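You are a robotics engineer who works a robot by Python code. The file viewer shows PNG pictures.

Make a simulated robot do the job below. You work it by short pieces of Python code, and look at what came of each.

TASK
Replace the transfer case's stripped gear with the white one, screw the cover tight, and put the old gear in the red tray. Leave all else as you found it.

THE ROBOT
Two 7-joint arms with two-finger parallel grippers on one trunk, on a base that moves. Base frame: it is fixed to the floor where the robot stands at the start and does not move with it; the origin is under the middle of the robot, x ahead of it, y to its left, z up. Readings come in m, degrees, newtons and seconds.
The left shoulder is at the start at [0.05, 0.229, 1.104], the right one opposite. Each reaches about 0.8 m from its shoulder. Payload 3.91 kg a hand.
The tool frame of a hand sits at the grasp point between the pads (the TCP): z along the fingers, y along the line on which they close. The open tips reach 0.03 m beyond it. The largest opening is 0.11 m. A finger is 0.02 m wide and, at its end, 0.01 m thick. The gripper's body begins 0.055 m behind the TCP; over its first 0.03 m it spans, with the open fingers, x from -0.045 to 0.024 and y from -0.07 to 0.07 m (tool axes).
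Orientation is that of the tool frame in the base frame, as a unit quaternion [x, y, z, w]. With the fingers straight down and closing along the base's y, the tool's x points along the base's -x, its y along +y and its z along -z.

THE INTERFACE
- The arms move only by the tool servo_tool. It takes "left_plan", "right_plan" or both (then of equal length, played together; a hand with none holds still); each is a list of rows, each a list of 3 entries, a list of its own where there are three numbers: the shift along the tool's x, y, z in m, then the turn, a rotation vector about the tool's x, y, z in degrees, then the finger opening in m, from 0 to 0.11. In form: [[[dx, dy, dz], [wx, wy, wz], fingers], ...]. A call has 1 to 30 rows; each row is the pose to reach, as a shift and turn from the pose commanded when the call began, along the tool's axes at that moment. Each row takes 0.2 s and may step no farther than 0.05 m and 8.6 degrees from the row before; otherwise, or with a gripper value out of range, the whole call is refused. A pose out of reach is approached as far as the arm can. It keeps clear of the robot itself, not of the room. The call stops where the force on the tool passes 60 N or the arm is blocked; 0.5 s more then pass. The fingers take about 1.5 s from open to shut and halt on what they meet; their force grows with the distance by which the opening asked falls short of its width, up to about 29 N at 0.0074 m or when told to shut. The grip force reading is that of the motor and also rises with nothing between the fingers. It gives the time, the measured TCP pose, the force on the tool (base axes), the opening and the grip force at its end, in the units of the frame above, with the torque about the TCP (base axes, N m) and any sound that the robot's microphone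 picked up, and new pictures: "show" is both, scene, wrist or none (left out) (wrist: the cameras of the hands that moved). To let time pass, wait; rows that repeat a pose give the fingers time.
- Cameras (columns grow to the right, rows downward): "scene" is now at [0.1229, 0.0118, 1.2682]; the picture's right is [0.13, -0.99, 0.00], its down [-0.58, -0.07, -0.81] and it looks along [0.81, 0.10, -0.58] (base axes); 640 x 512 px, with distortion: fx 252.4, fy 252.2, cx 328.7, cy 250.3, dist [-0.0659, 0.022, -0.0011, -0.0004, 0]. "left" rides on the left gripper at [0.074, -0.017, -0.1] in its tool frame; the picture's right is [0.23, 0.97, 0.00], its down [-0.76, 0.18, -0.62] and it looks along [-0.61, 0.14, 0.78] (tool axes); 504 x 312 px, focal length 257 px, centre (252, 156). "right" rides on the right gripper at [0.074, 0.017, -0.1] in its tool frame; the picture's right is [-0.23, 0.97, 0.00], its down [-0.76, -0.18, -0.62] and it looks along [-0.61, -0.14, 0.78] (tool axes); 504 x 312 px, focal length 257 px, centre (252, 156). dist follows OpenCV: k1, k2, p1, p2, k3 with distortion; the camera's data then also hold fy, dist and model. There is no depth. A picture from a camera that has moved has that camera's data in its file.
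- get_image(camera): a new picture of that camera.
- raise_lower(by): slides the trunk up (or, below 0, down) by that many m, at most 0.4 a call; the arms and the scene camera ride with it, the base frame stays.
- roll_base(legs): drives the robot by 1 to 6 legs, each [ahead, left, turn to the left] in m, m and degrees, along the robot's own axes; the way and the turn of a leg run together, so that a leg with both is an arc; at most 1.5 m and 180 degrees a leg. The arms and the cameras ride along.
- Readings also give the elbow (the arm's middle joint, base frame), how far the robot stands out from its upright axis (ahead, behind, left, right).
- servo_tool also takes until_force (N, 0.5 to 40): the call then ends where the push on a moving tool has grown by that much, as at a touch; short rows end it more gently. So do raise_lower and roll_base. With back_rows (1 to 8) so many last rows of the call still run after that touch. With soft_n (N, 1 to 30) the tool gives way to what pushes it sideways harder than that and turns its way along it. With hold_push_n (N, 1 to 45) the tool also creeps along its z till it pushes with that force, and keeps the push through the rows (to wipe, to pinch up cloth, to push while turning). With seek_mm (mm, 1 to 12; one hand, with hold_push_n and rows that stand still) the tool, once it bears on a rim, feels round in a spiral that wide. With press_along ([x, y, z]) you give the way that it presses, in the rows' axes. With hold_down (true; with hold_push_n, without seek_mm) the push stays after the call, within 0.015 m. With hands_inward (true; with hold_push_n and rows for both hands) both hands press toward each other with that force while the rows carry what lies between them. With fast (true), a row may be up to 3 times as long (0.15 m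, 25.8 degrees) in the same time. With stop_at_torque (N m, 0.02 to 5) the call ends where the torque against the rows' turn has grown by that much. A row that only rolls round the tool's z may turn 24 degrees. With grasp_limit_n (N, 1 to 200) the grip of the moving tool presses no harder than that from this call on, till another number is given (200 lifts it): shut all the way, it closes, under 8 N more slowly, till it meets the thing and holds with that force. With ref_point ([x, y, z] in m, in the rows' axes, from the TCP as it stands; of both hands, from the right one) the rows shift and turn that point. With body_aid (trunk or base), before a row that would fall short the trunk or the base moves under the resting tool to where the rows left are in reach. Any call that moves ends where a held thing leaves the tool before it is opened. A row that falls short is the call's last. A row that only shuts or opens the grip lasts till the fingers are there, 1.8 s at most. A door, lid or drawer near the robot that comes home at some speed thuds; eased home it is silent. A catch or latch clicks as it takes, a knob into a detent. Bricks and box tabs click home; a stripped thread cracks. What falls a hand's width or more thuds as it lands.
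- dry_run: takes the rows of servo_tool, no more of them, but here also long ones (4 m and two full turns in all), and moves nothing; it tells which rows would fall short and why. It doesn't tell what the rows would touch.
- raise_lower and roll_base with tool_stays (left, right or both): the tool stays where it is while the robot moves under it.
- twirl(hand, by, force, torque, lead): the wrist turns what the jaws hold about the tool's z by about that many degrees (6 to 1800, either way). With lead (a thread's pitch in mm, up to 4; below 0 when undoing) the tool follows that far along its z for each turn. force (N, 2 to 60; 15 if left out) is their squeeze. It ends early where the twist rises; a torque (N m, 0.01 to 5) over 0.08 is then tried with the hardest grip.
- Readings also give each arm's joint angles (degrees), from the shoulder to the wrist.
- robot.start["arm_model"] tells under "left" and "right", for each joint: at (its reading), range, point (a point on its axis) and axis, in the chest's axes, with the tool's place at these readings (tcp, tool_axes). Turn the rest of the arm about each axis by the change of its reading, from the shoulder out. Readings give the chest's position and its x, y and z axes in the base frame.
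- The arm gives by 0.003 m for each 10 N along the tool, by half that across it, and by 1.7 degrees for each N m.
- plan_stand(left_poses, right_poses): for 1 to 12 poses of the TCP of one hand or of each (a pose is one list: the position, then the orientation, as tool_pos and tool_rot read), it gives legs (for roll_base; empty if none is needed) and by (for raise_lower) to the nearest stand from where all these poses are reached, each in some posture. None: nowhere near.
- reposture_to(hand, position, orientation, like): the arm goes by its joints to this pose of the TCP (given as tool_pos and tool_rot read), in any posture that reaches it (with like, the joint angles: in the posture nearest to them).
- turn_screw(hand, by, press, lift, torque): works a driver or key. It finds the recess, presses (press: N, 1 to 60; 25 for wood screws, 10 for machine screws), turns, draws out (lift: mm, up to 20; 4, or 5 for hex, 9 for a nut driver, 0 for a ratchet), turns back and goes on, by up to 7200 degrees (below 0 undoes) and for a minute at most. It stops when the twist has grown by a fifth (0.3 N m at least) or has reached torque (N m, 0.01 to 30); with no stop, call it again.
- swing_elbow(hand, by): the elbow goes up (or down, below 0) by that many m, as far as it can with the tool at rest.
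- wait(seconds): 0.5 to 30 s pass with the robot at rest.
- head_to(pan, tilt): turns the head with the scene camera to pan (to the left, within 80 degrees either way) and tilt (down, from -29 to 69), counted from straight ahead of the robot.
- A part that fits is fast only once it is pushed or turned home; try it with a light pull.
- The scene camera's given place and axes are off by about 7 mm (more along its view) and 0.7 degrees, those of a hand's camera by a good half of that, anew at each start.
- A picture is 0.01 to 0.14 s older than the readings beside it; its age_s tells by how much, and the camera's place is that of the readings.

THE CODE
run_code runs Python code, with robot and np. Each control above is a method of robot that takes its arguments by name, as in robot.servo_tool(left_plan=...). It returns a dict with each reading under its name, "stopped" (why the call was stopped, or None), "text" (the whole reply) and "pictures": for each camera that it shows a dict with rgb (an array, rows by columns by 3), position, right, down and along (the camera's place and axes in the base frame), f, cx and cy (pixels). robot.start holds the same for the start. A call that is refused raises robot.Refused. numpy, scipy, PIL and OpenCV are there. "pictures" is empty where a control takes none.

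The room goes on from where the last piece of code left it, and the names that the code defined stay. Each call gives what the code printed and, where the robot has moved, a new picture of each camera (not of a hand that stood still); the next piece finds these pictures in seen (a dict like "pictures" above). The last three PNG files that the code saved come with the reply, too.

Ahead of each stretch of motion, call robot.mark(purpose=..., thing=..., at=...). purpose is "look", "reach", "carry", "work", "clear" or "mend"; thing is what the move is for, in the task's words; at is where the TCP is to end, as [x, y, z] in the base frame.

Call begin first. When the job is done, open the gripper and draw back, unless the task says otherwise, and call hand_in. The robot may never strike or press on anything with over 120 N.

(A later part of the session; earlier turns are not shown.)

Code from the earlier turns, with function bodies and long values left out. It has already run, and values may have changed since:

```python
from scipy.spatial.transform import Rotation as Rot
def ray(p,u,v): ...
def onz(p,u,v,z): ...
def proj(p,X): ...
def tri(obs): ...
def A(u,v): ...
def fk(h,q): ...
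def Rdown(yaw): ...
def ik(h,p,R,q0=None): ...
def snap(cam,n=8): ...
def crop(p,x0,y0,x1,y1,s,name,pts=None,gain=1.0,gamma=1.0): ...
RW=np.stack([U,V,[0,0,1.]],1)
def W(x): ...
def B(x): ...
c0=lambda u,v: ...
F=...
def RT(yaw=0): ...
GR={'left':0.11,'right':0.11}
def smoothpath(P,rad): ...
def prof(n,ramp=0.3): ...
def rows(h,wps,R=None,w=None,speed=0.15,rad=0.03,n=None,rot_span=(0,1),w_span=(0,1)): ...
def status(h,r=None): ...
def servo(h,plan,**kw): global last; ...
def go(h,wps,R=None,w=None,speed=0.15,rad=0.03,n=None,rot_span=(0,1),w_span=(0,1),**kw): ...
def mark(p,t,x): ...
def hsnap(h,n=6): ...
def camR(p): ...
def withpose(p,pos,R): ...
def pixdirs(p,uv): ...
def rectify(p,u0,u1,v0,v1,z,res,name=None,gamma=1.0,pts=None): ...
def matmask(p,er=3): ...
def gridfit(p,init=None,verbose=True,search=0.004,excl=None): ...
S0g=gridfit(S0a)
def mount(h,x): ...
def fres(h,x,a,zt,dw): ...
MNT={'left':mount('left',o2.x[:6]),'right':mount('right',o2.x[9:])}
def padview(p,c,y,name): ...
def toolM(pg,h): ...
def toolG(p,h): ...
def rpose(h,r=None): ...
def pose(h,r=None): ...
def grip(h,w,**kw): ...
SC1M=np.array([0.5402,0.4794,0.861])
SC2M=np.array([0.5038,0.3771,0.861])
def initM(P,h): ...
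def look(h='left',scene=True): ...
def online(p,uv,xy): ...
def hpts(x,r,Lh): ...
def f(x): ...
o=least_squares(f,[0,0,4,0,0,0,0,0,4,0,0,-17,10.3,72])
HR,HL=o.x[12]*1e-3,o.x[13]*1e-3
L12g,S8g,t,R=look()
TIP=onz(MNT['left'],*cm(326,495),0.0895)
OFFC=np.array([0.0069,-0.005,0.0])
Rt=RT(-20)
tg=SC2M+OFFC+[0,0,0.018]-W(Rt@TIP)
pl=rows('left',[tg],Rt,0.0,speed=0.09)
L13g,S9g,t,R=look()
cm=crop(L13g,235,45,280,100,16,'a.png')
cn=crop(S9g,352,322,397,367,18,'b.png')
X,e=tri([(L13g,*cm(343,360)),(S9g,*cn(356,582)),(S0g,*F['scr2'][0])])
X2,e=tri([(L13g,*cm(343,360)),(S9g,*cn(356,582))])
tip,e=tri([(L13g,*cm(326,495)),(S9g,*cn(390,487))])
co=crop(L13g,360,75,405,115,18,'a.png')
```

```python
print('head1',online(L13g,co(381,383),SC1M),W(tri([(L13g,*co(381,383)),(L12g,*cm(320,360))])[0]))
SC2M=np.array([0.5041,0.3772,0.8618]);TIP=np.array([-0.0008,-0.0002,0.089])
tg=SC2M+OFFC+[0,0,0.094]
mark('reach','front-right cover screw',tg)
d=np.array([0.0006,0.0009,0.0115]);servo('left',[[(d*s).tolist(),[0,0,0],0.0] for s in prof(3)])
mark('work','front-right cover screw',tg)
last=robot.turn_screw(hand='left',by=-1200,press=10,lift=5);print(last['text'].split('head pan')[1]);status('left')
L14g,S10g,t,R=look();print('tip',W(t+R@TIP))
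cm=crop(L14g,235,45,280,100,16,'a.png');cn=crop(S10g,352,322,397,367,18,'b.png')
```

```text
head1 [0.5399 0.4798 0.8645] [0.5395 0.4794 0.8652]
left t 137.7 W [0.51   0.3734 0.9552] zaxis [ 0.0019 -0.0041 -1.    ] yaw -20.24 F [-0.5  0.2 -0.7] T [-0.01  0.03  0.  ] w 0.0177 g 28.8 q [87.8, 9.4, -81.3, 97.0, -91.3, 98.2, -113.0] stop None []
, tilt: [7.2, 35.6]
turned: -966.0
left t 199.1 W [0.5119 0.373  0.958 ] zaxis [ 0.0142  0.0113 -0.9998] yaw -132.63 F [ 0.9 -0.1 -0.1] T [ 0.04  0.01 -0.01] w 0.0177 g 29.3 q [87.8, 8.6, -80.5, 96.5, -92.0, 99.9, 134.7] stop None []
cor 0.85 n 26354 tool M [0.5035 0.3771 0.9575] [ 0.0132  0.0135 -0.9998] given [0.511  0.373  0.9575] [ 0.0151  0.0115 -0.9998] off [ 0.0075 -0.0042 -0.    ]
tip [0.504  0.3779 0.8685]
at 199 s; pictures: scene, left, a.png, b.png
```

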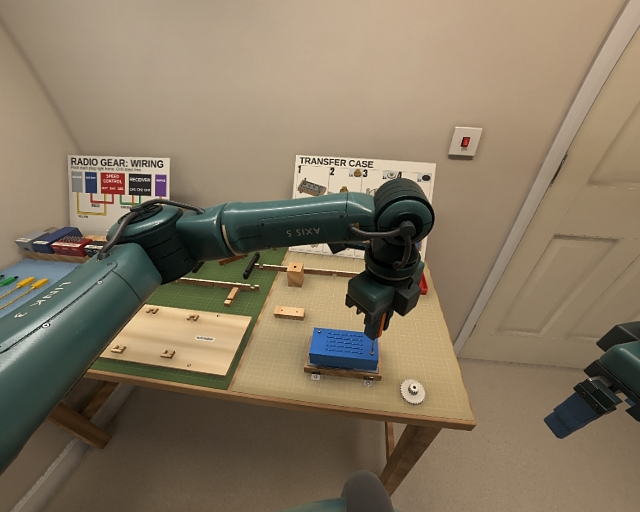

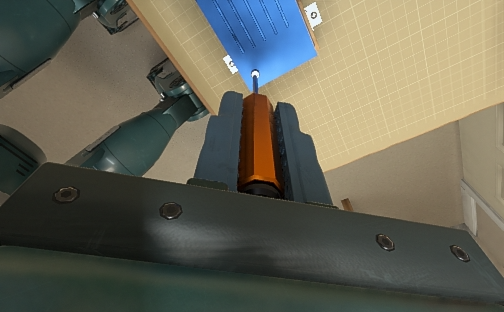

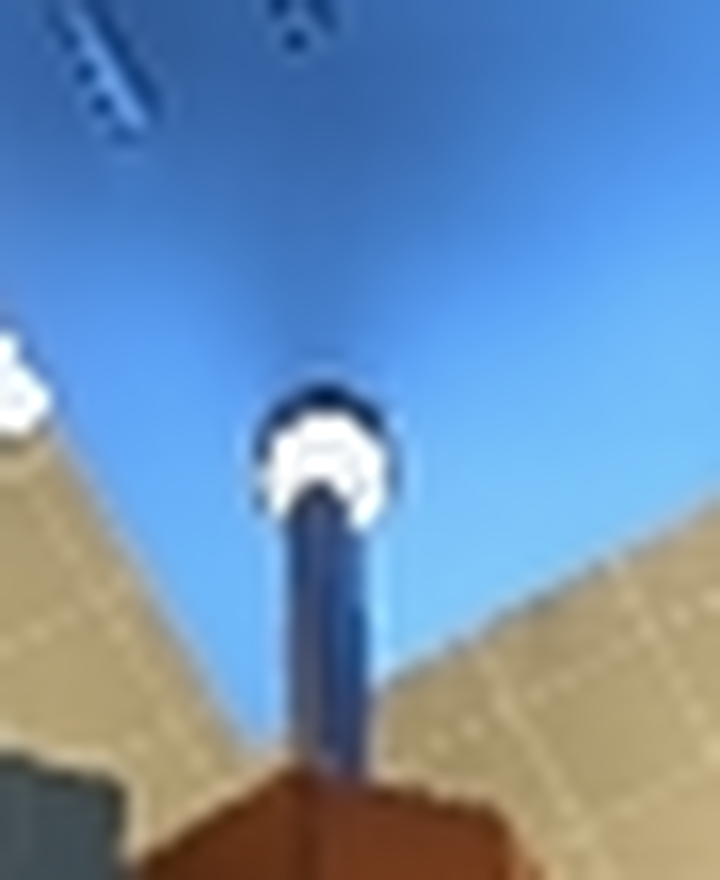

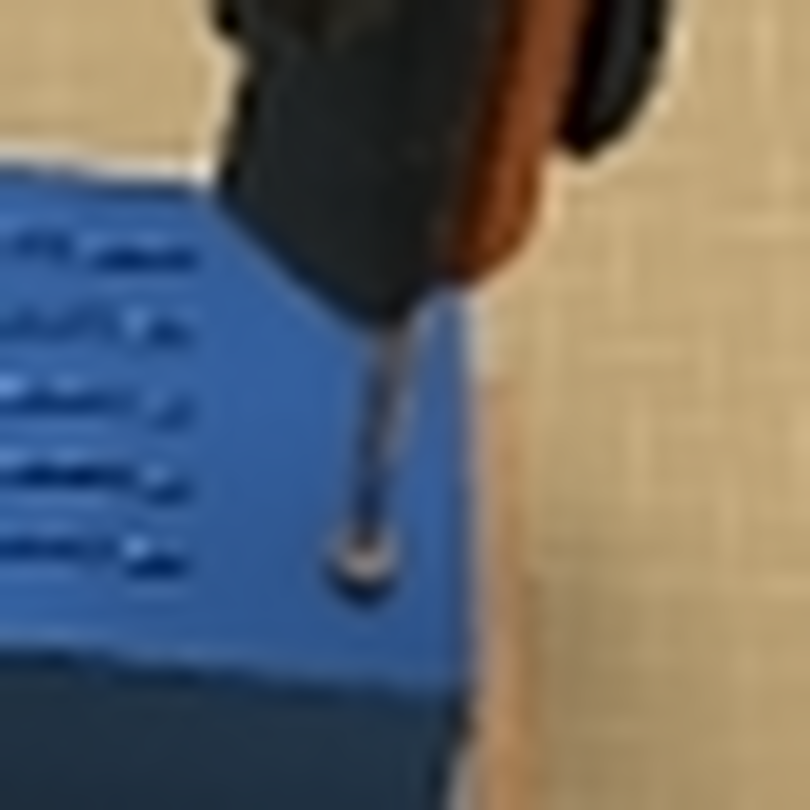

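```python
def yawof(R): Rw=RW.T@R;return float(np.degrees(np.arctan2(-Rw[0,1],Rw[1,1])))
def upright(h,tip,shiftW=(0,0,0)):
    p,R=pose(h);rv=Rot.from_matrix(R.T@RT(yawof(R))).as_rotvec(degrees=True);d=R.T@B(shiftW)
    return servo(h,[[d.tolist(),rv.tolist(),GR[h]]],ref_point=list(map(float,tip)))
upright('left',TIP,(0,-0.0005,0))
last=robot.turn_screw(hand='left',by=-720,press=10,lift=5,torque=0.15);print(last['text'].split('head pan')[1]);status('left')
L15g,S11g,t,R=look();print('tip',W(t+R@TIP))
cm=crop(L15g,235,45,280,100,16,'a.png');cn=crop(S11g,352,322,397,367,18,'b.png');crop(L15g,230,45,290,200,7,'c.png',gamma=0.6,pts=proj(MNT['left'],hpts(o.x[:6],HR,HL)[0]))
```

```text
left t 199.7 W [0.5143 0.3743 0.9567] zaxis [-0.0045 -0.0004 -1.    ] yaw -133.24 F [ 0.3  0.1 -0.8] T [ 0.04  0.02 -0.01] w 0.0177 g 29.3 q [89.3, 9.3, -82.6, 96.0, -89.8, 97.3, 133.5] stop None []
, tilt: [7.2, 35.6]
turned: -283.0
left t 255.0 W [0.5127 0.3738 0.9592] zaxis [ 0.0101  0.0105 -0.9999] yaw -136.88 F [ 0.8 -0.1 -0.8] T [-0.03 -0.02 -0.01] w 0.0177 g 28.9 q [88.3, 8.7, -81.2, 96.1, -91.4, 99.2, 130.4] stop None []
cor 0.86 n 25477 tool M [0.5042 0.3771 0.9587] [ 0.009   0.0126 -0.9999] given [0.5115 0.3738 0.959 ] [ 0.0093  0.0111 -0.9999] off [ 0.0073 -0.0033  0.0003]
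tip [0.5043 0.3778 0.8697]
at 255 s; pictures: scene, left, a.png, b.png, c.png
```

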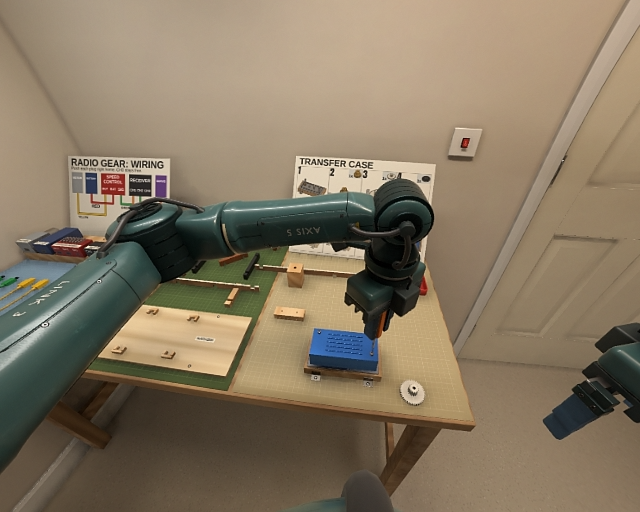

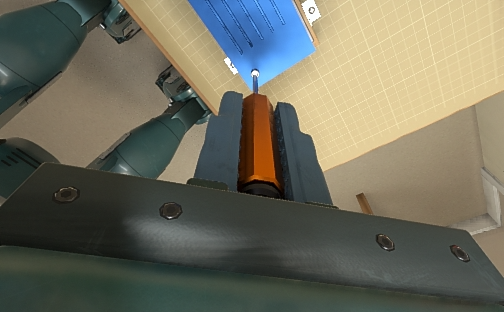

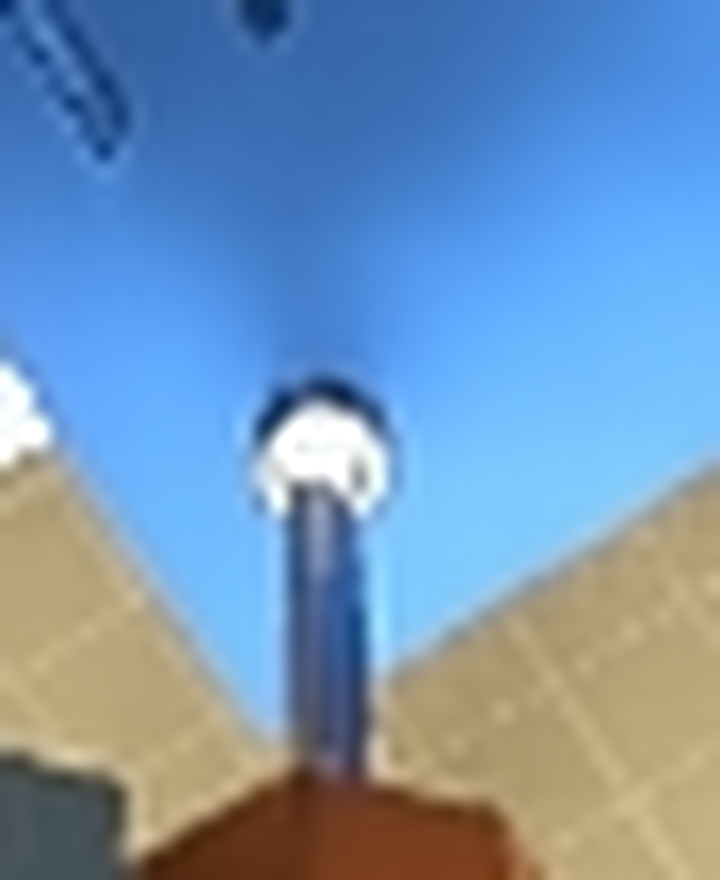

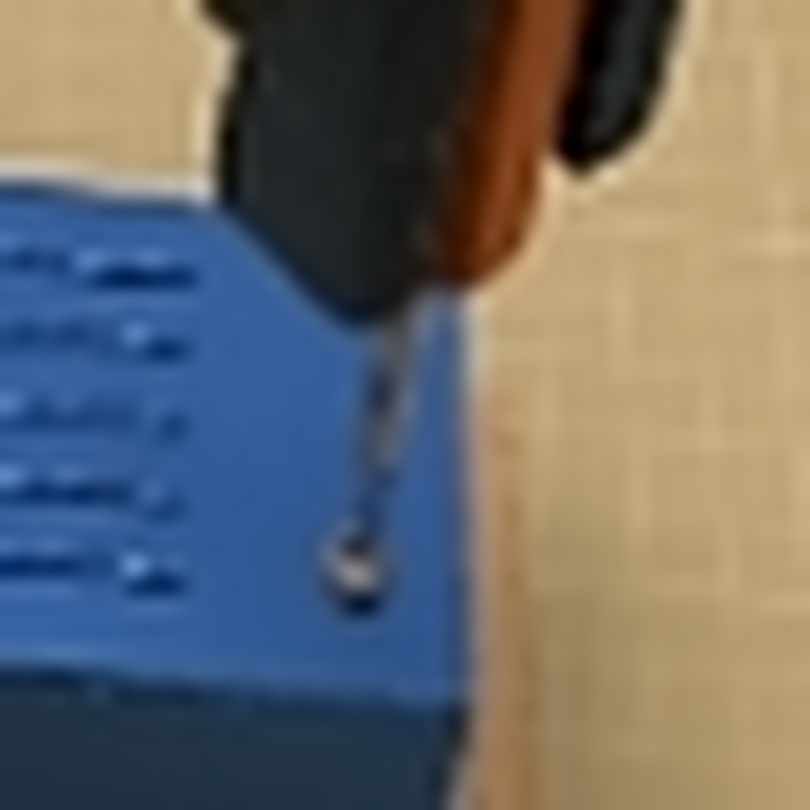

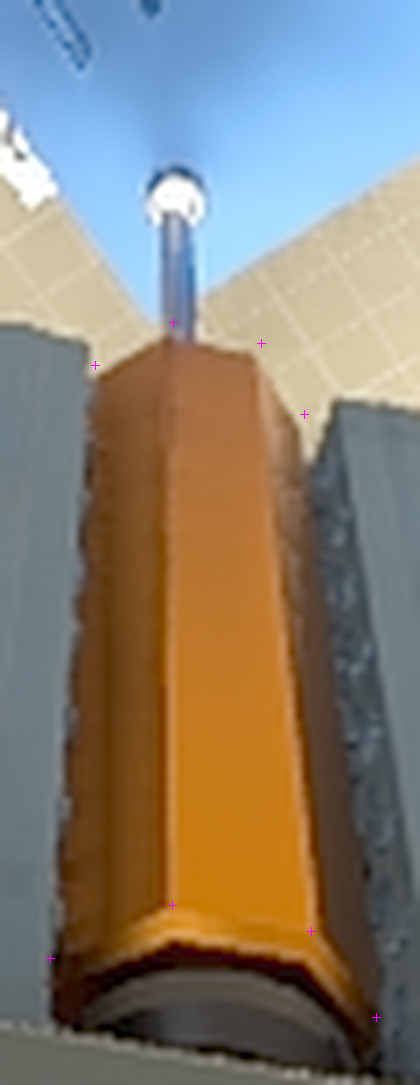

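```python
def turnback(h,ang,tipM_target,t,R,tip):
    # roll about the tool's z by ang, ending upright with the tip at tipM_target (t,R: present tool pose in the mat frame)
    p,Rg=pose(h);Rt=RT(yawof(Rg)-ang)
    tcp_t=B(tipM_target)-Rt@tip-(R@tip-Rg@tip)*0
    d=Rg.T@(tcp_t-t)
    n=int(np.ceil((abs(ang)-8)/23.5));a1=ang-np.sign(ang)*8
    pl=[[[0,0,0],[0,0,float(a1*(i+1)/n)],GR[h]] for i in range(n)]
    pl.append([d.tolist(),Rot.from_matrix(Rg.T@Rt).as_rotvec(degrees=True).tolist(),GR[h]])
    for r_ in pl[:-1]:
        if abs(r_[1][2])>180: r_[1][2]-=360*np.sign(r_[1][2])
    return pl
print('head2',online(L15g,cm(323,465),SC2M),online(L14g,cm(324,474),SC2M))
pl=turnback('left',246,SC2M+[0,0,0.0065],t,R,TIP);print(np.array([r_[0]+r_[1] for r_ in pl]));print(robot.dry_run(left_plan=pl)['text'])
mark('work','front-right cover screw',SC2M+OFFC+[0,0,0.09])
servo('left',pl)
L16g,S12g,t,R=look();print('tip',W(t+R@TIP))
cm=crop(L16g,235,45,280,100,16,'a.png',pts=proj(L16g,[B(SC2M+[0,0,0.0025]),t+R@TIP]));cn=crop(S12g,352,322,397,367,18,'b.png')
```

```text
head2 [0.504  0.3773 0.8641] [0.5038 0.3774 0.8642]
[[   0.        0.        0.        0.        0.       21.6364]
 [   0.        0.        0.        0.        0.       43.2727]
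 [   0.        0.        0.        0.        0.       64.9091]
 [   0.        0.        0.        0.        0.       86.5455]
 [   0.        0.        0.        0.        0.      108.1818]
 [   0.        0.        0.        0.        0.      129.8182]
 [   0.        0.        0.        0.        0.      151.4545]
 [   0.        0.        0.        0.        0.      173.0909]
 [   0.        0.        0.        0.        0.     -165.2727]
 [   0.        0.        0.        0.        0.     -143.6364]
 [   0.        0.        0.        0.        0.     -122.    ]
 [  -0.0002   -0.001     0.0014    0.7559   -0.6304 -113.9984]]
left hand would fall short: row 9, 10, 11, 12 (row 9: joint 3, 7 at its end (1 is at the shoulder); short by 0.002 m and 78.0 degrees; another posture of the arm reaches the last pose; with body_aid the robot looks for a place from which the rows are in reach)
left t 257.9 W [0.5121 0.3725 0.957 ] zaxis [-0.0022 -0.0039 -1.    ] yaw -22.78 F [ 0.2 -0.  -0.2] T [ 0.    0.03 -0.01] w 0.0177 g 28.8 q [89.6, 9.4, -83.0, 96.4, -89.5, 96.9, -115.8] stop None []
cor 0.73 n 36140 tool M [0.5043 0.3786 0.9575] [-0.0031 -0.0028 -1.    ] given [0.5109 0.3735 0.9574] [-0.0016 -0.0021 -1.    ] off [ 0.0066 -0.0052 -0.    ]
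tip [0.5047 0.3779 0.8685]
at 258 s; pictures: scene, left, a.png, b.png
```

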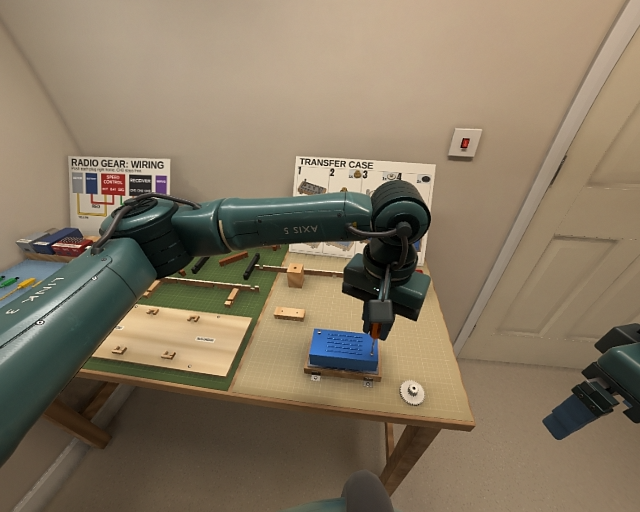

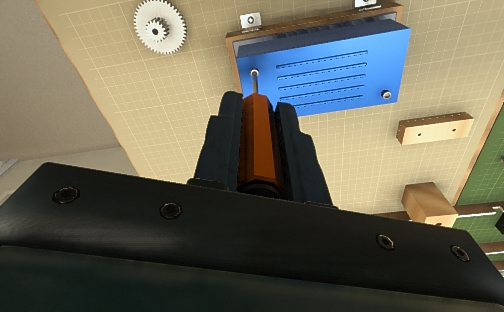

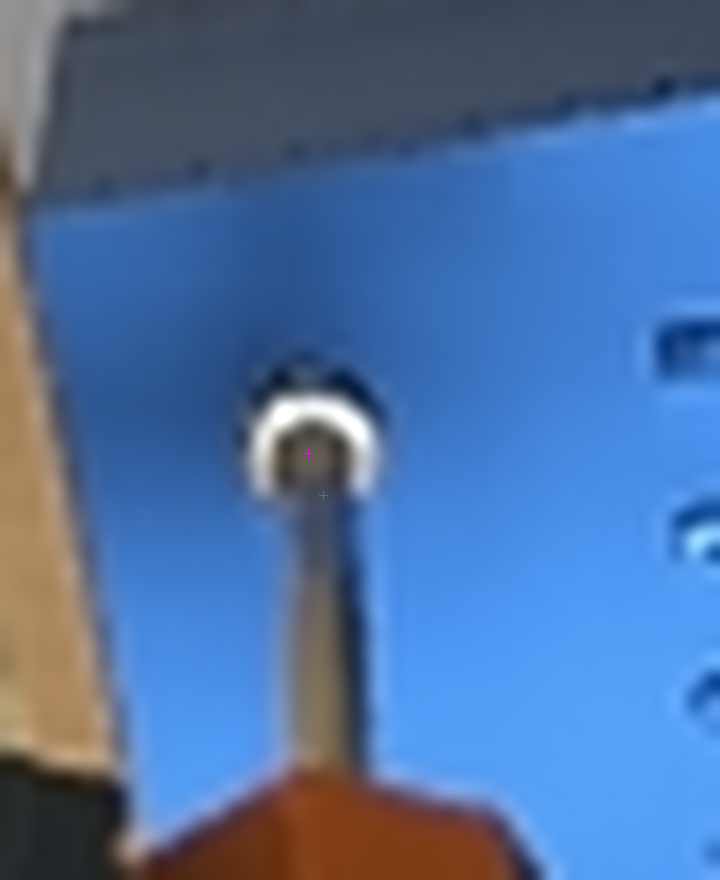

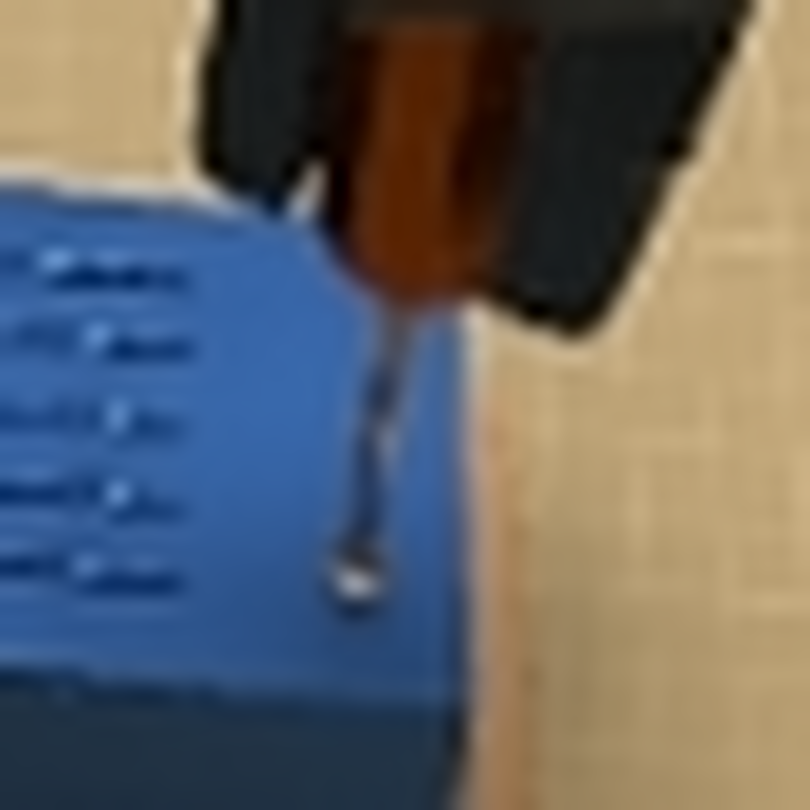

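```python
def rel(h,dWs,rolls=None,w=None,**kw):
    p,Rg=pose(h);rolls=rolls or [0]*len(dWs);w=GR[h] if w is None else w
    return servo(h,[[(Rg.T@B(d)).tolist(),[0,0,float(a)],w] for d,a in zip(dWs,rolls)],**kw)
rel('left',[(-0.0006,-0.0007,-z) for z in (0.002,0.004,0.0055,0.007,0.0085)],[-3,-3,-3,-3,-3],until_force=5)
L17g,S13g,t,R=look();print('tip',W(t+R@TIP))
cm=crop(L17g,235,45,280,100,16,'a.png',pts=proj(L17g,[B(SC2M+[0,0,0.0025]),t+R@TIP]))
```

```text
left t 259.6 W [0.5099 0.3725 0.9528] zaxis [ 0.004   0.0019 -1.    ] yaw -19.62 F [0.2 0.6 0.4] T [0.01 0.   0.03] w 0.0177 g 29.1 q [89.2, 9.3, -83.5, 96.8, -90.3, 96.4, -112.3] stop stopped in row 5 (left hand): the force on the tool changed by as much as was asked; the commanded pose now lies on the row's line, as far along as the tool got []
cor 0.73 n 37286 tool M [0.5031 0.3779 0.952 ] [ 0.0012 -0.0014 -1.    ] given [0.5099 0.3727 0.9523] [ 0.0042  0.0008 -1.    ] off [ 0.0068 -0.0052  0.0004]
tip [0.5039 0.3773 0.863 ]
at 260 s; pictures: scene, left, a.png
```

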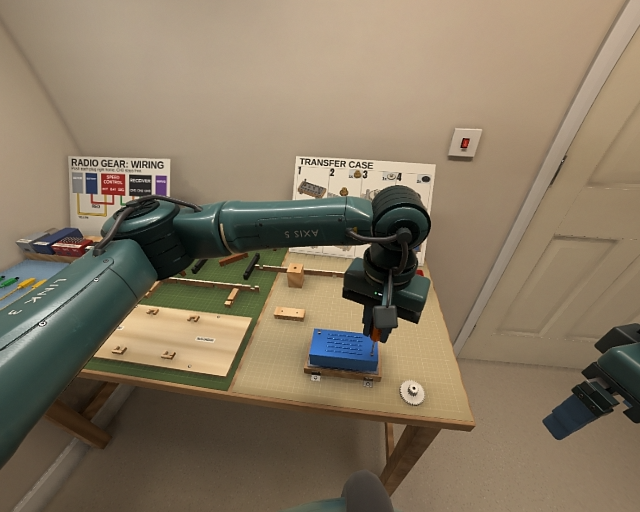

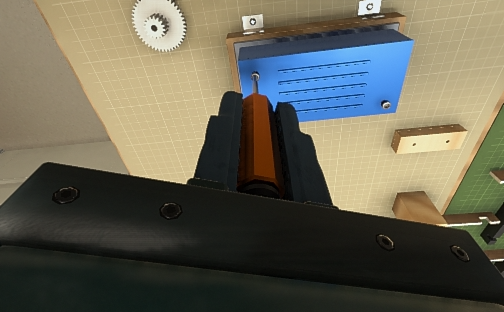

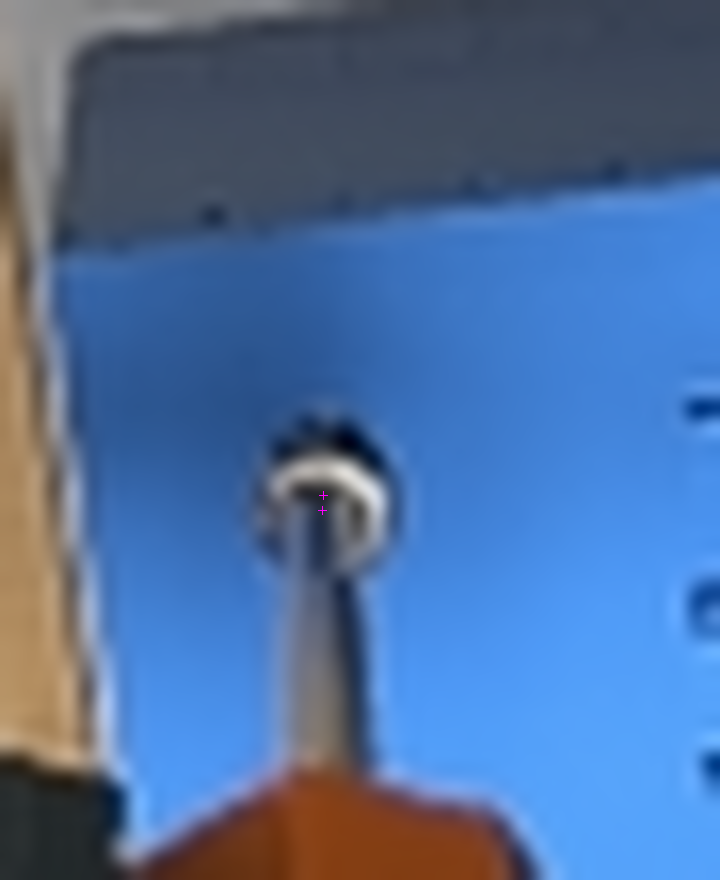

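```python
pl=[[[0,0,0],[0,0,-8.5*(i+1)],0.0] for i in range(30)]
r=servo('left',pl,ref_point=TIP.tolist(),hold_push_n=5,stop_at_torque=0.12);print(r['text'].split('head pan')[1])
L18g,S14g,t,R=look();print('tip',W(t+R@TIP))
cm=crop(L18g,235,45,280,100,16,'a.png',pts=proj(L18g,[B(SC2M+[0,0,0.003]),t+R@TIP]));crop(L18g,230,45,290,200,7,'c.png',gamma=0.6,pts=proj(MNT['left'],hpts(o.x[:6],HR,HL)[0]))
```

```text
left t 266.1 W [0.5128 0.3726 0.9517] zaxis [ 0.0021  0.004  -1.    ] yaw -124.98 F [-0.4  0.2  3.9] T [ 0.1  -0.01  0.02] w 0.0177 g 28.6 q [88.7, 9.1, -83.1, 96.1, -90.6, 97.0, 141.9] stop None []
, tilt: [7.2, 35.6]
cor 0.82 n 28323 tool M [0.5049 0.3772 0.9521] [-0.0004  0.0043 -1.    ] given [0.5124 0.3727 0.9521] [ 0.0016  0.004  -1.    ] off [ 0.0074 -0.0045  0.    ]
tip [0.5042 0.3771 0.8631]
at 266 s; pictures: scene, left, a.png, c.png
```

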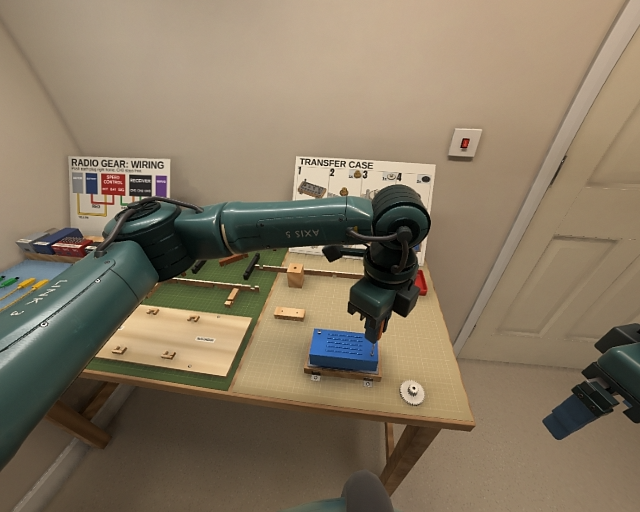

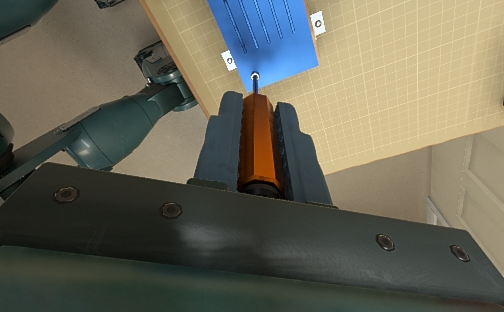

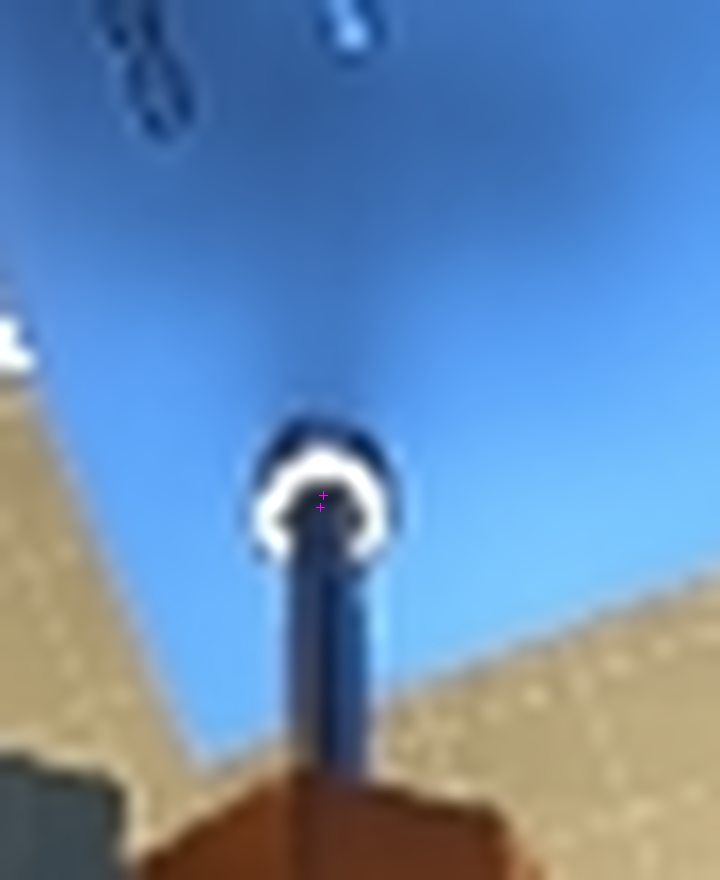

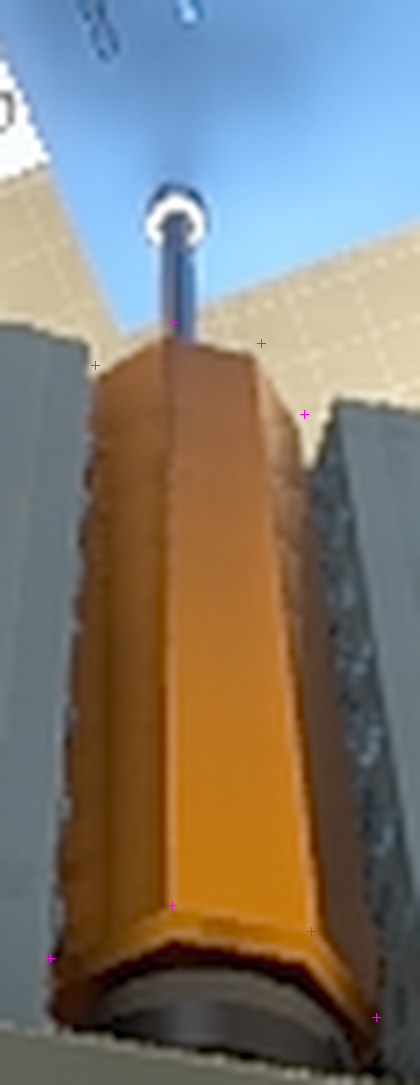

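```python
def backstroke(h,ang,headM,t,R,tip,lift=0.005):
    # unwind, draw out, roll back by ang, end upright with the tip over the head
    p,Rg=pose(h);sg=np.sign(ang);Rt=RT(yawof(Rg)-ang)
    tipz=W(t+R@tip)[2]+lift
    tcp_t=B([headM[0],headM[1],tipz])-Rt@tip
    d=Rg.T@(tcp_t-t);up=[0,0,-lift]
    pl=[[[0,0,-0.001],[0,0,float(sg*3)],GR[h]],[up,[0,0,float(sg*3)],GR[h]],[up,[0,0,float(sg*6)],GR[h]]]
    a0,a1=sg*6,ang-sg*8;n=int(np.ceil(abs(a1-a0)/23.5))
    pl+=[[up,[0,0,float(a0+(a1-a0)*(i+1)/n)],GR[h]] for i in range(n)]
    rv=Rot.from_matrix(Rg.T@Rt).as_rotvec(degrees=True)
    if abs(ang)>180: rv=rv/np.linalg.norm(rv)*(np.linalg.norm(rv)-360)
    pl.append([d.tolist(),rv.tolist(),GR[h]])
    return servo(h,pl)
def insert(h,headM,t,R,tip,roll=0,depth=0.008,f=5):
    e=np.array(headM)-W(t+R@tip);print('aim error',e)
    zs=np.linspace(0.002,depth,5)
    return rel(h,[(e[0],e[1],-z) for z in zs],[roll]*5,until_force=f)
backstroke('left',243,SC2M,t,R,TIP,lift=0.006)
P,S,t,R=look(scene=False);cm=crop(P,235,45,280,100,16,'a.png',pts=proj(P,[B(SC2M+[0,0,0.003]),t+R@TIP]));L19g=P
insert('left',SC2M,t,R,TIP)
P,S,t,R=look(scene=False);print('tip',W(t+R@TIP))
pl=[[[0,0,0],[0,0,-8.4*(i+1)],0.0] for i in range(29)]
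r=servo('left',pl,ref_point=TIP.tolist(),hold_push_n=5,stop_at_torque=0.1);print(r['text'].split('head pan')[1])
L20g,S15g,t,R=look();print('tip',W(t+R@TIP))
cm=crop(L20g,235,45,280,100,16,'b.png',pts=proj(L20g,[B(SC2M+[0,0,0.003]),t+R@TIP]));crop(L20g,230,45,290,200,7,'c.png',gamma=0.6,pts=proj(MNT['left'],hpts(o.x[:6],HR,HL)[0]))
```

```text
left t 269.6 W [0.5096 0.3732 0.957 ] zaxis [ 0.0043 -0.0037 -1.    ] yaw -7.61 F [ 0.2  0.1 -0.1] T [-0.01 -0.01 -0.01] w 0.0177 g 28.8 q [89.4, 9.4, -83.1, 96.9, -89.9, 96.6, -100.2] stop None []
cor 0.76 n 39539 tool M [0.5031 0.378  0.956 ] [ 0.0006 -0.0062 -1.    ] given [0.5097 0.3738 0.9563] [ 0.004  -0.0037 -1.    ] off [ 0.0066 -0.0042  0.0002]
aim error [ 0.0002  0.0001 -0.0052]
left t 271.1 W [0.5097 0.3733 0.9531] zaxis [ 0.0043 -0.0037 -1.    ] yaw -7.61 F [ 0.7 -0.4 -0.3] T [-0.01 -0.02  0.01] w 0.0177 g 28.9 q [89.0, 9.6, -83.4, 97.1, -90.3, 96.2, -100.2] stop stopped in row 5 (left hand): the force on the tool changed by as much as was asked; the commanded pose now lies on the row's line, as far along as the tool got []
cor 0.75 n 40005 tool M [0.5028 0.3788 0.9519] [ 0.0012 -0.0069 -1.    ] given [0.5094 0.3737 0.9523] [ 0.0038 -0.0045 -1.    ] off [ 0.0066 -0.0051  0.0004]
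tip [0.5037 0.3778 0.8629]
left t 277.3 W [0.511  0.3744 0.9528] zaxis [ 0.0059 -0.0081 -1.    ] yaw -124.36 F [ 0.1 -0.5  4.5] T [0.09 0.03 0.02] w 0.0177 g 28.7 q [88.6, 9.7, -83.0, 97.0, -90.8, 96.5, 142.7] stop None []
, tilt: [7.2, 35.6]
cor 0.82 n 28037 tool M [0.5041 0.3782 0.9521] [ 0.0041 -0.0056 -1.    ] given [0.5101 0.3751 0.9525] [ 0.0057 -0.0077 -1.    ] off [ 0.006  -0.0032  0.0004]
tip [0.5039 0.3772 0.8631]
at 278 s; pictures: scene, a.png, b.png, c.png
```

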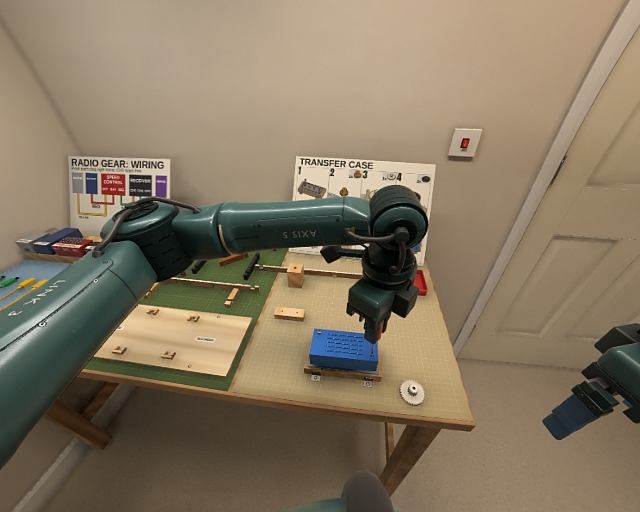

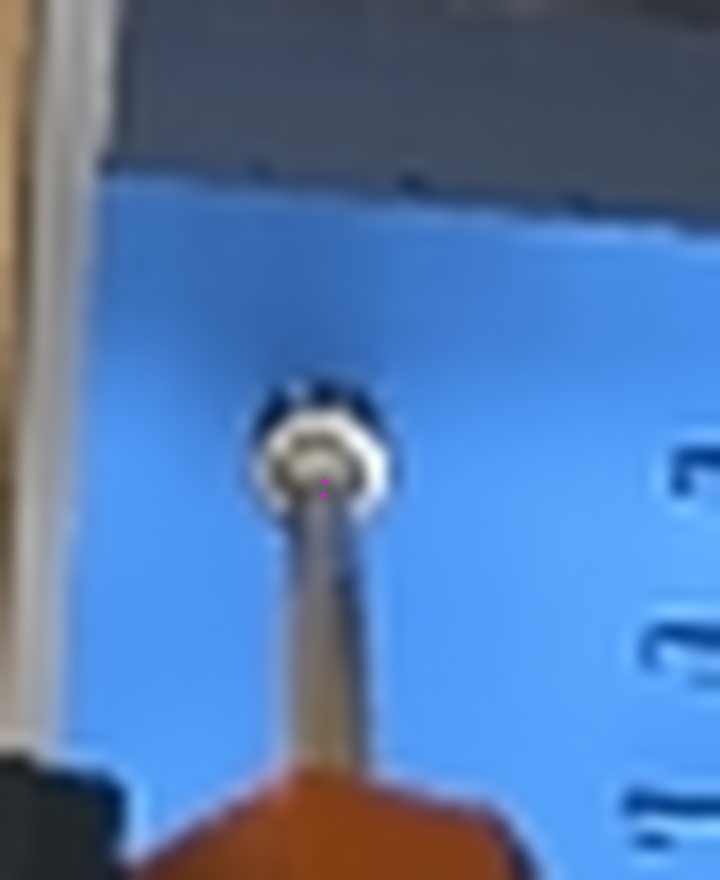

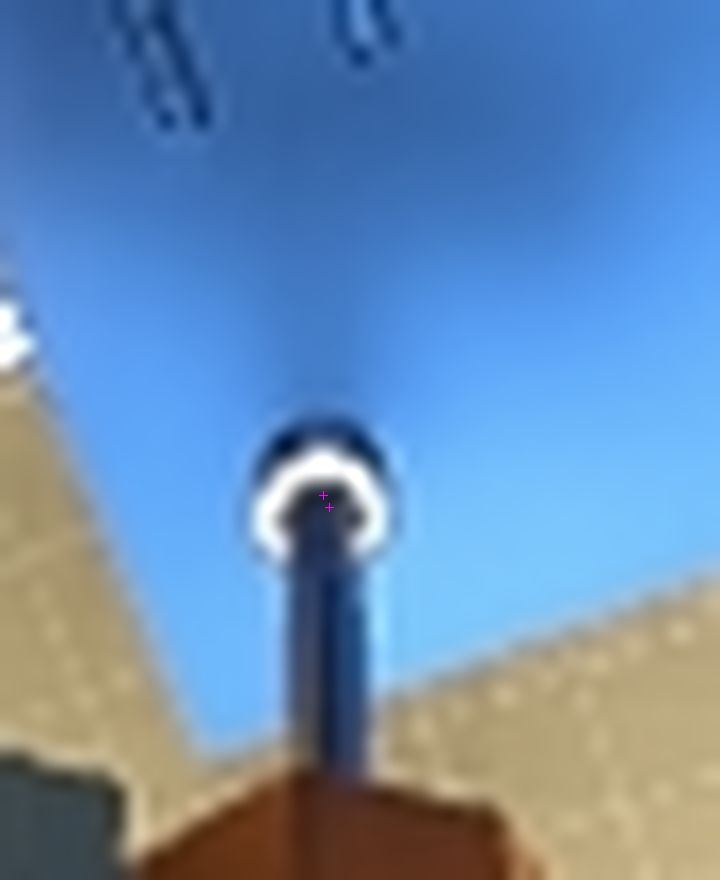

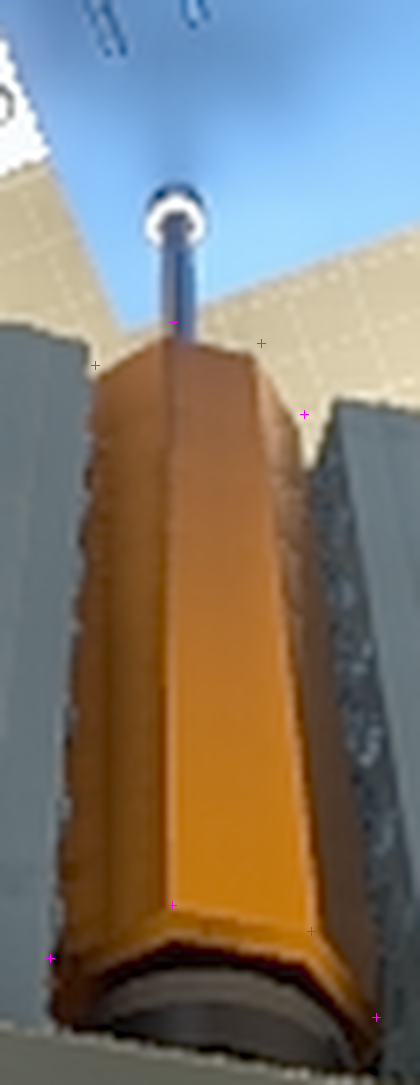

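```python
H1=np.array([0.5398,0.4795,0.8645])
p=W(pose('left')[0]);Rt=RT(99.0);tg=H1+OFFC+[0,0,0.006]-W(Rt@TIP)
pl=rows('left',[p+[0,0,0.018],tg+[0,0,0.011],tg],Rt,0.0,speed=0.09,rad=0.008,rot_span=(0.06,0.95),n=26)
print(robot.dry_run(left_plan=pl)['text'])
mark('mend','rear-left cover screw',tg)
servo('left',pl)
L21g,S16g,t,R=look();print('tip',W(t+R@TIP))
cm=crop(L21g,235,45,280,100,16,'a.png',pts=proj(L21g,[B(H1),t+R@TIP]));cn=crop(S16g,300,310,390,370,12,'b.png')
```

```text
every row is in reach
left t 284.0 W [0.5481 0.4728 0.9585] zaxis [-0.0062  0.0014 -1.    ] yaw 99.56 F [-0.3 -0.5 -0.5] T [-0.01  0.01  0.01] w 0.0177 g 28.9 q [87.6, 25.5, -80.7, 101.2, -90.3, 98.7, -5.0] stop None []
cor 0.70 n 23173 tool M [0.5393 0.4786 0.9568] [-0.0006 -0.0026 -1.    ] given [0.5478 0.4729 0.9575] [-0.0055  0.0019 -1.    ] off [ 0.0085 -0.0057  0.0007]
tip [0.5393 0.4792 0.8678]
at 284 s; pictures: scene, left, a.png, b.png
```

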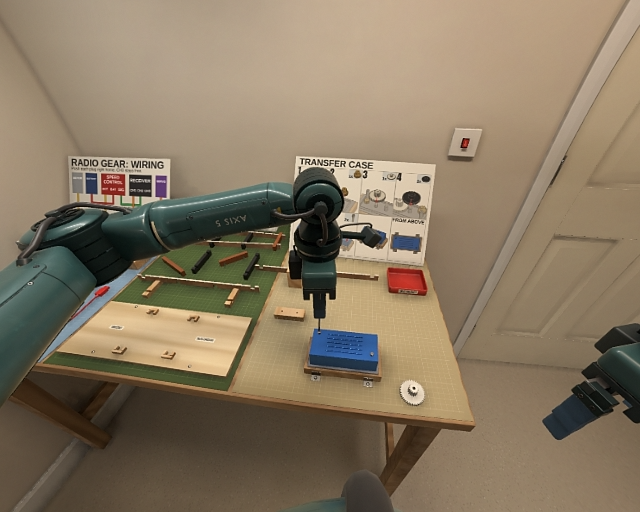

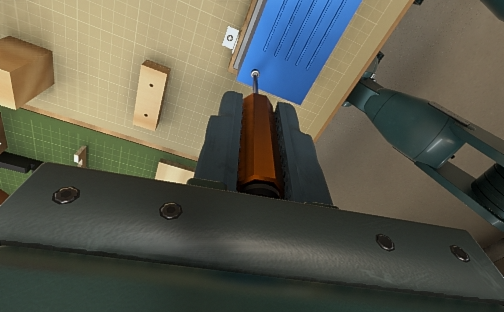

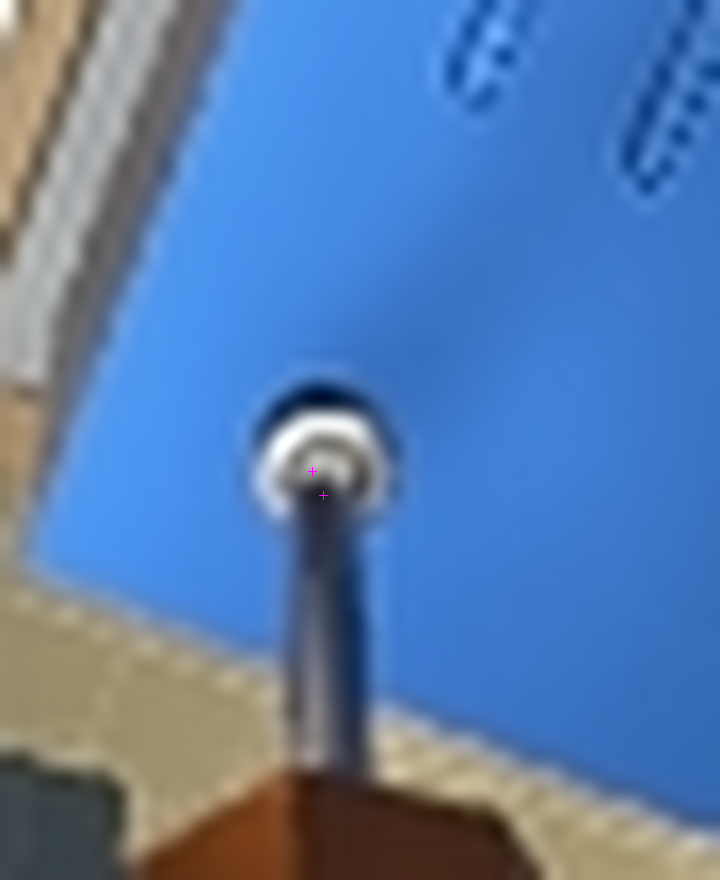

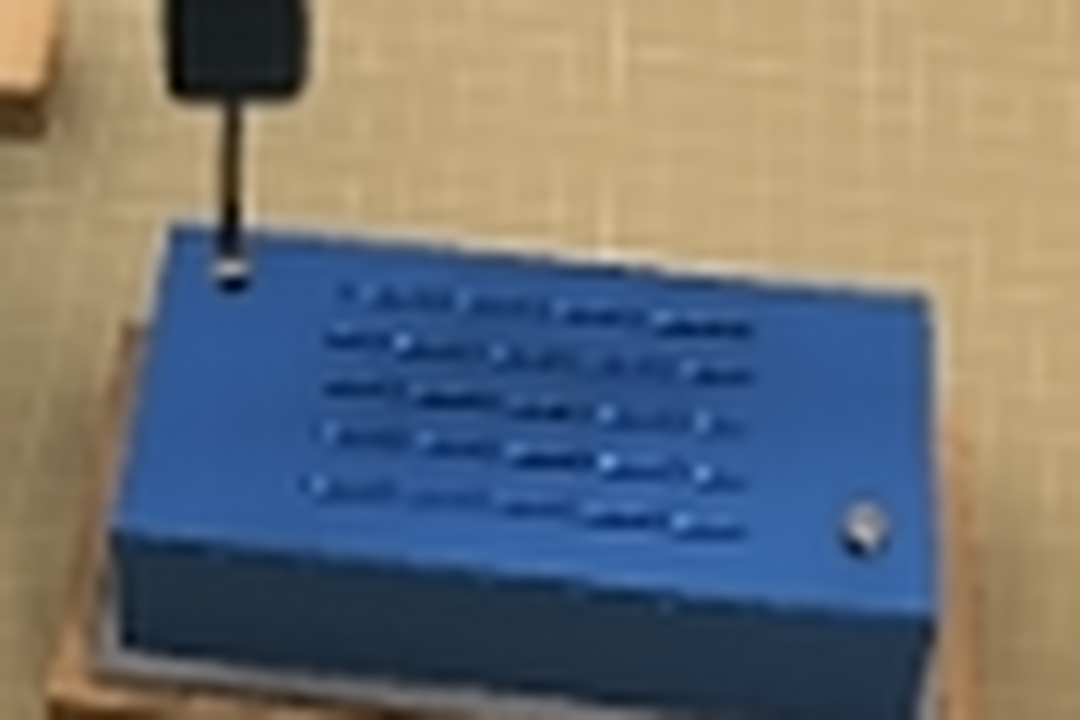

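```python
H1=W(onz(L21g,*cm(324,472),0.8645));print(H1)
insert('left',H1,t,R,TIP)
P,S,t,R=look(scene=False);print('tip',W(t+R@TIP))
pl=[[[0,0,0],[0,0,-float(a)],0.0] for a in list(np.arange(4,33,4))+list(np.arange(40,150,8.4))]
r=servo('left',pl,ref_point=TIP.tolist(),hold_push_n=3,stop_at_torque=0.1);print(r['text'].split('head pan')[1])
L22g,S17g,t,R=look();print('tip',W(t+R@TIP))
cm=crop(L22g,235,45,280,100,16,'b.png',pts=proj(L22g,[B(H1),t+R@TIP]));crop(L22g,230,45,290,200,7,'c.png',gamma=0.6,pts=proj(MNT['left'],hpts(o.x[:6],HR,HL)[0]))
```

```text
[0.5392 0.4793 0.8645]
aim error [-0.0001  0.0001 -0.0033]
left t 285.7 W [0.5478 0.4719 0.9531] zaxis [-0.0062  0.0014 -1.    ] yaw 99.56 F [-0.4 -0.1 -0.7] T [0.01 0.01 0.01] w 0.0177 g 29.3 q [87.2, 25.6, -81.0, 101.3, -90.8, 98.3, -5.0] stop stopped in row 5 (left hand): the force on the tool changed by as much as was asked; the commanded pose now lies on the row's line, as far along as the tool got []
cor 0.71 n 23656 tool M [0.5392 0.4787 0.9523] [ 0.0004 -0.003  -1.    ] given [0.5475 0.4732 0.9523] [-0.0048  0.0025 -1.    ] off [ 0.0083 -0.0054  0.    ]
tip [0.5393 0.4792 0.8633]
left t 290.6 W [0.5479 0.4752 0.9528] zaxis [-0.0039  0.0101 -0.9999] yaw -111.56 F [ 1.2  1.1 -0.2] T [ 0.17 -0.06  0.  ] w 0.0177 g 29.2 q [85.9, 25.4, -79.5, 101.4, -91.9, 99.9, 143.8] stop None []
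, tilt: [7.2, 35.6]
cor 0.74 n 40150 tool M [0.5407 0.4784 0.9521] [-0.005   0.013  -0.9999] given [0.5471 0.4751 0.9524] [-0.0032  0.0095 -1.    ] off [ 0.0065 -0.0033  0.0003]
tip [0.5397 0.4789 0.8631]
at 291 s; pictures: scene, left, b.png, c.png
```

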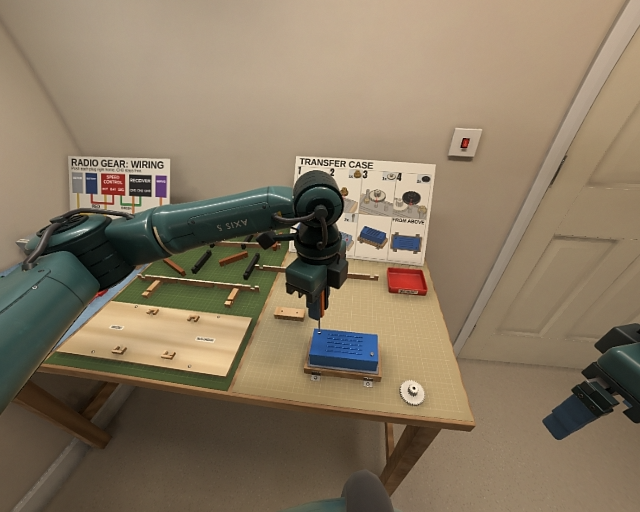

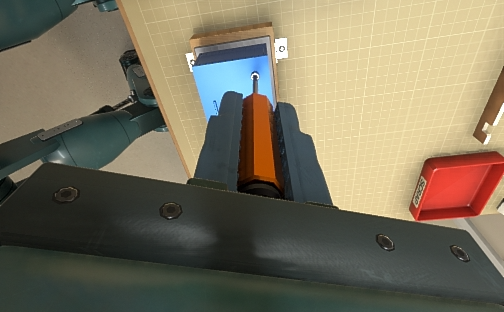

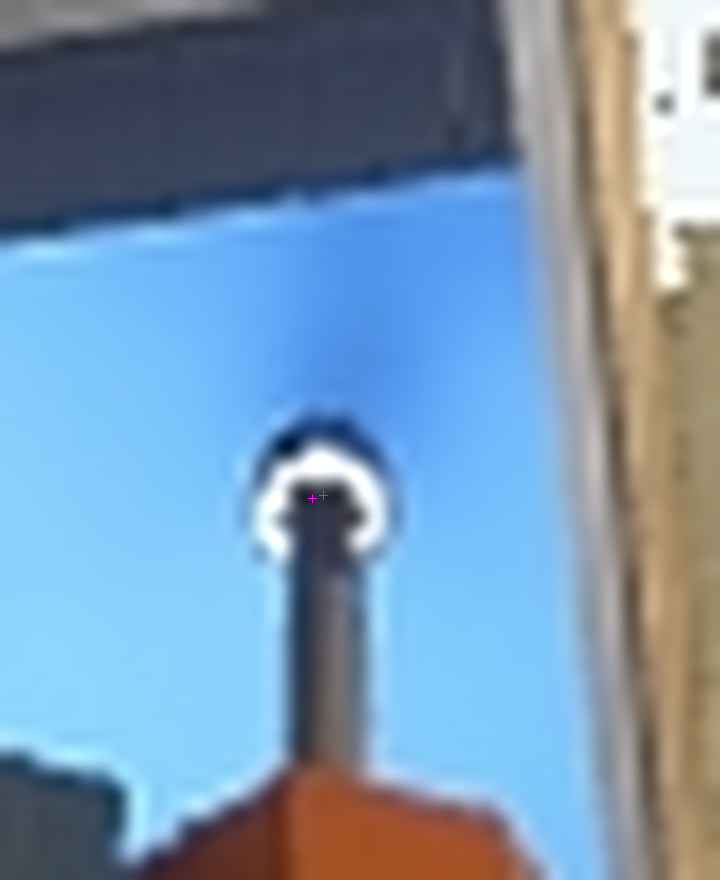

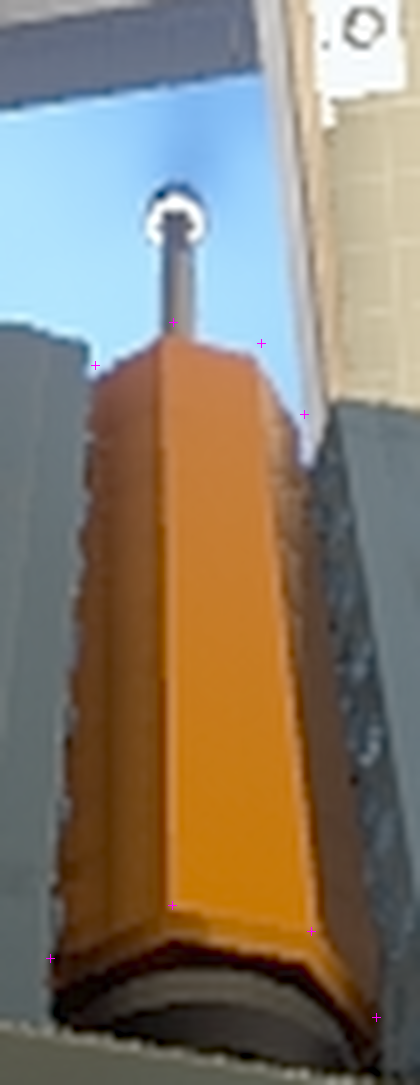

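```python
def servo2(pl,pr,**kw):
    global last
    last=robot.servo_tool(left_plan=pl,right_plan=pr,**kw);GR['left']=pl[-1][2];GR['right']=pr[-1][2];status('left');status('right');return last
COVM=np.array([0.522,0.4283,0.858]);COV=COVM+OFFC
p=W(pose('left')[0]);PARK=np.array([0.585,0.68,0.98])
pl=rows('left',[p+[0,0,0.025],PARK],RT(190),0.0,rad=0.012,rot_span=(0.04,1),n=16);pl+=[pl[-1]]*6
pr=rows('right',[(0.50,0.34,0.955),(COV[0],COV[1],0.925)],RT(-90),0.085,rad=0.06,n=22)
print(robot.dry_run(left_plan=pl,right_plan=pr)['text'])
```

```text
every row is in reach
at 291 s; pictures: scene
```

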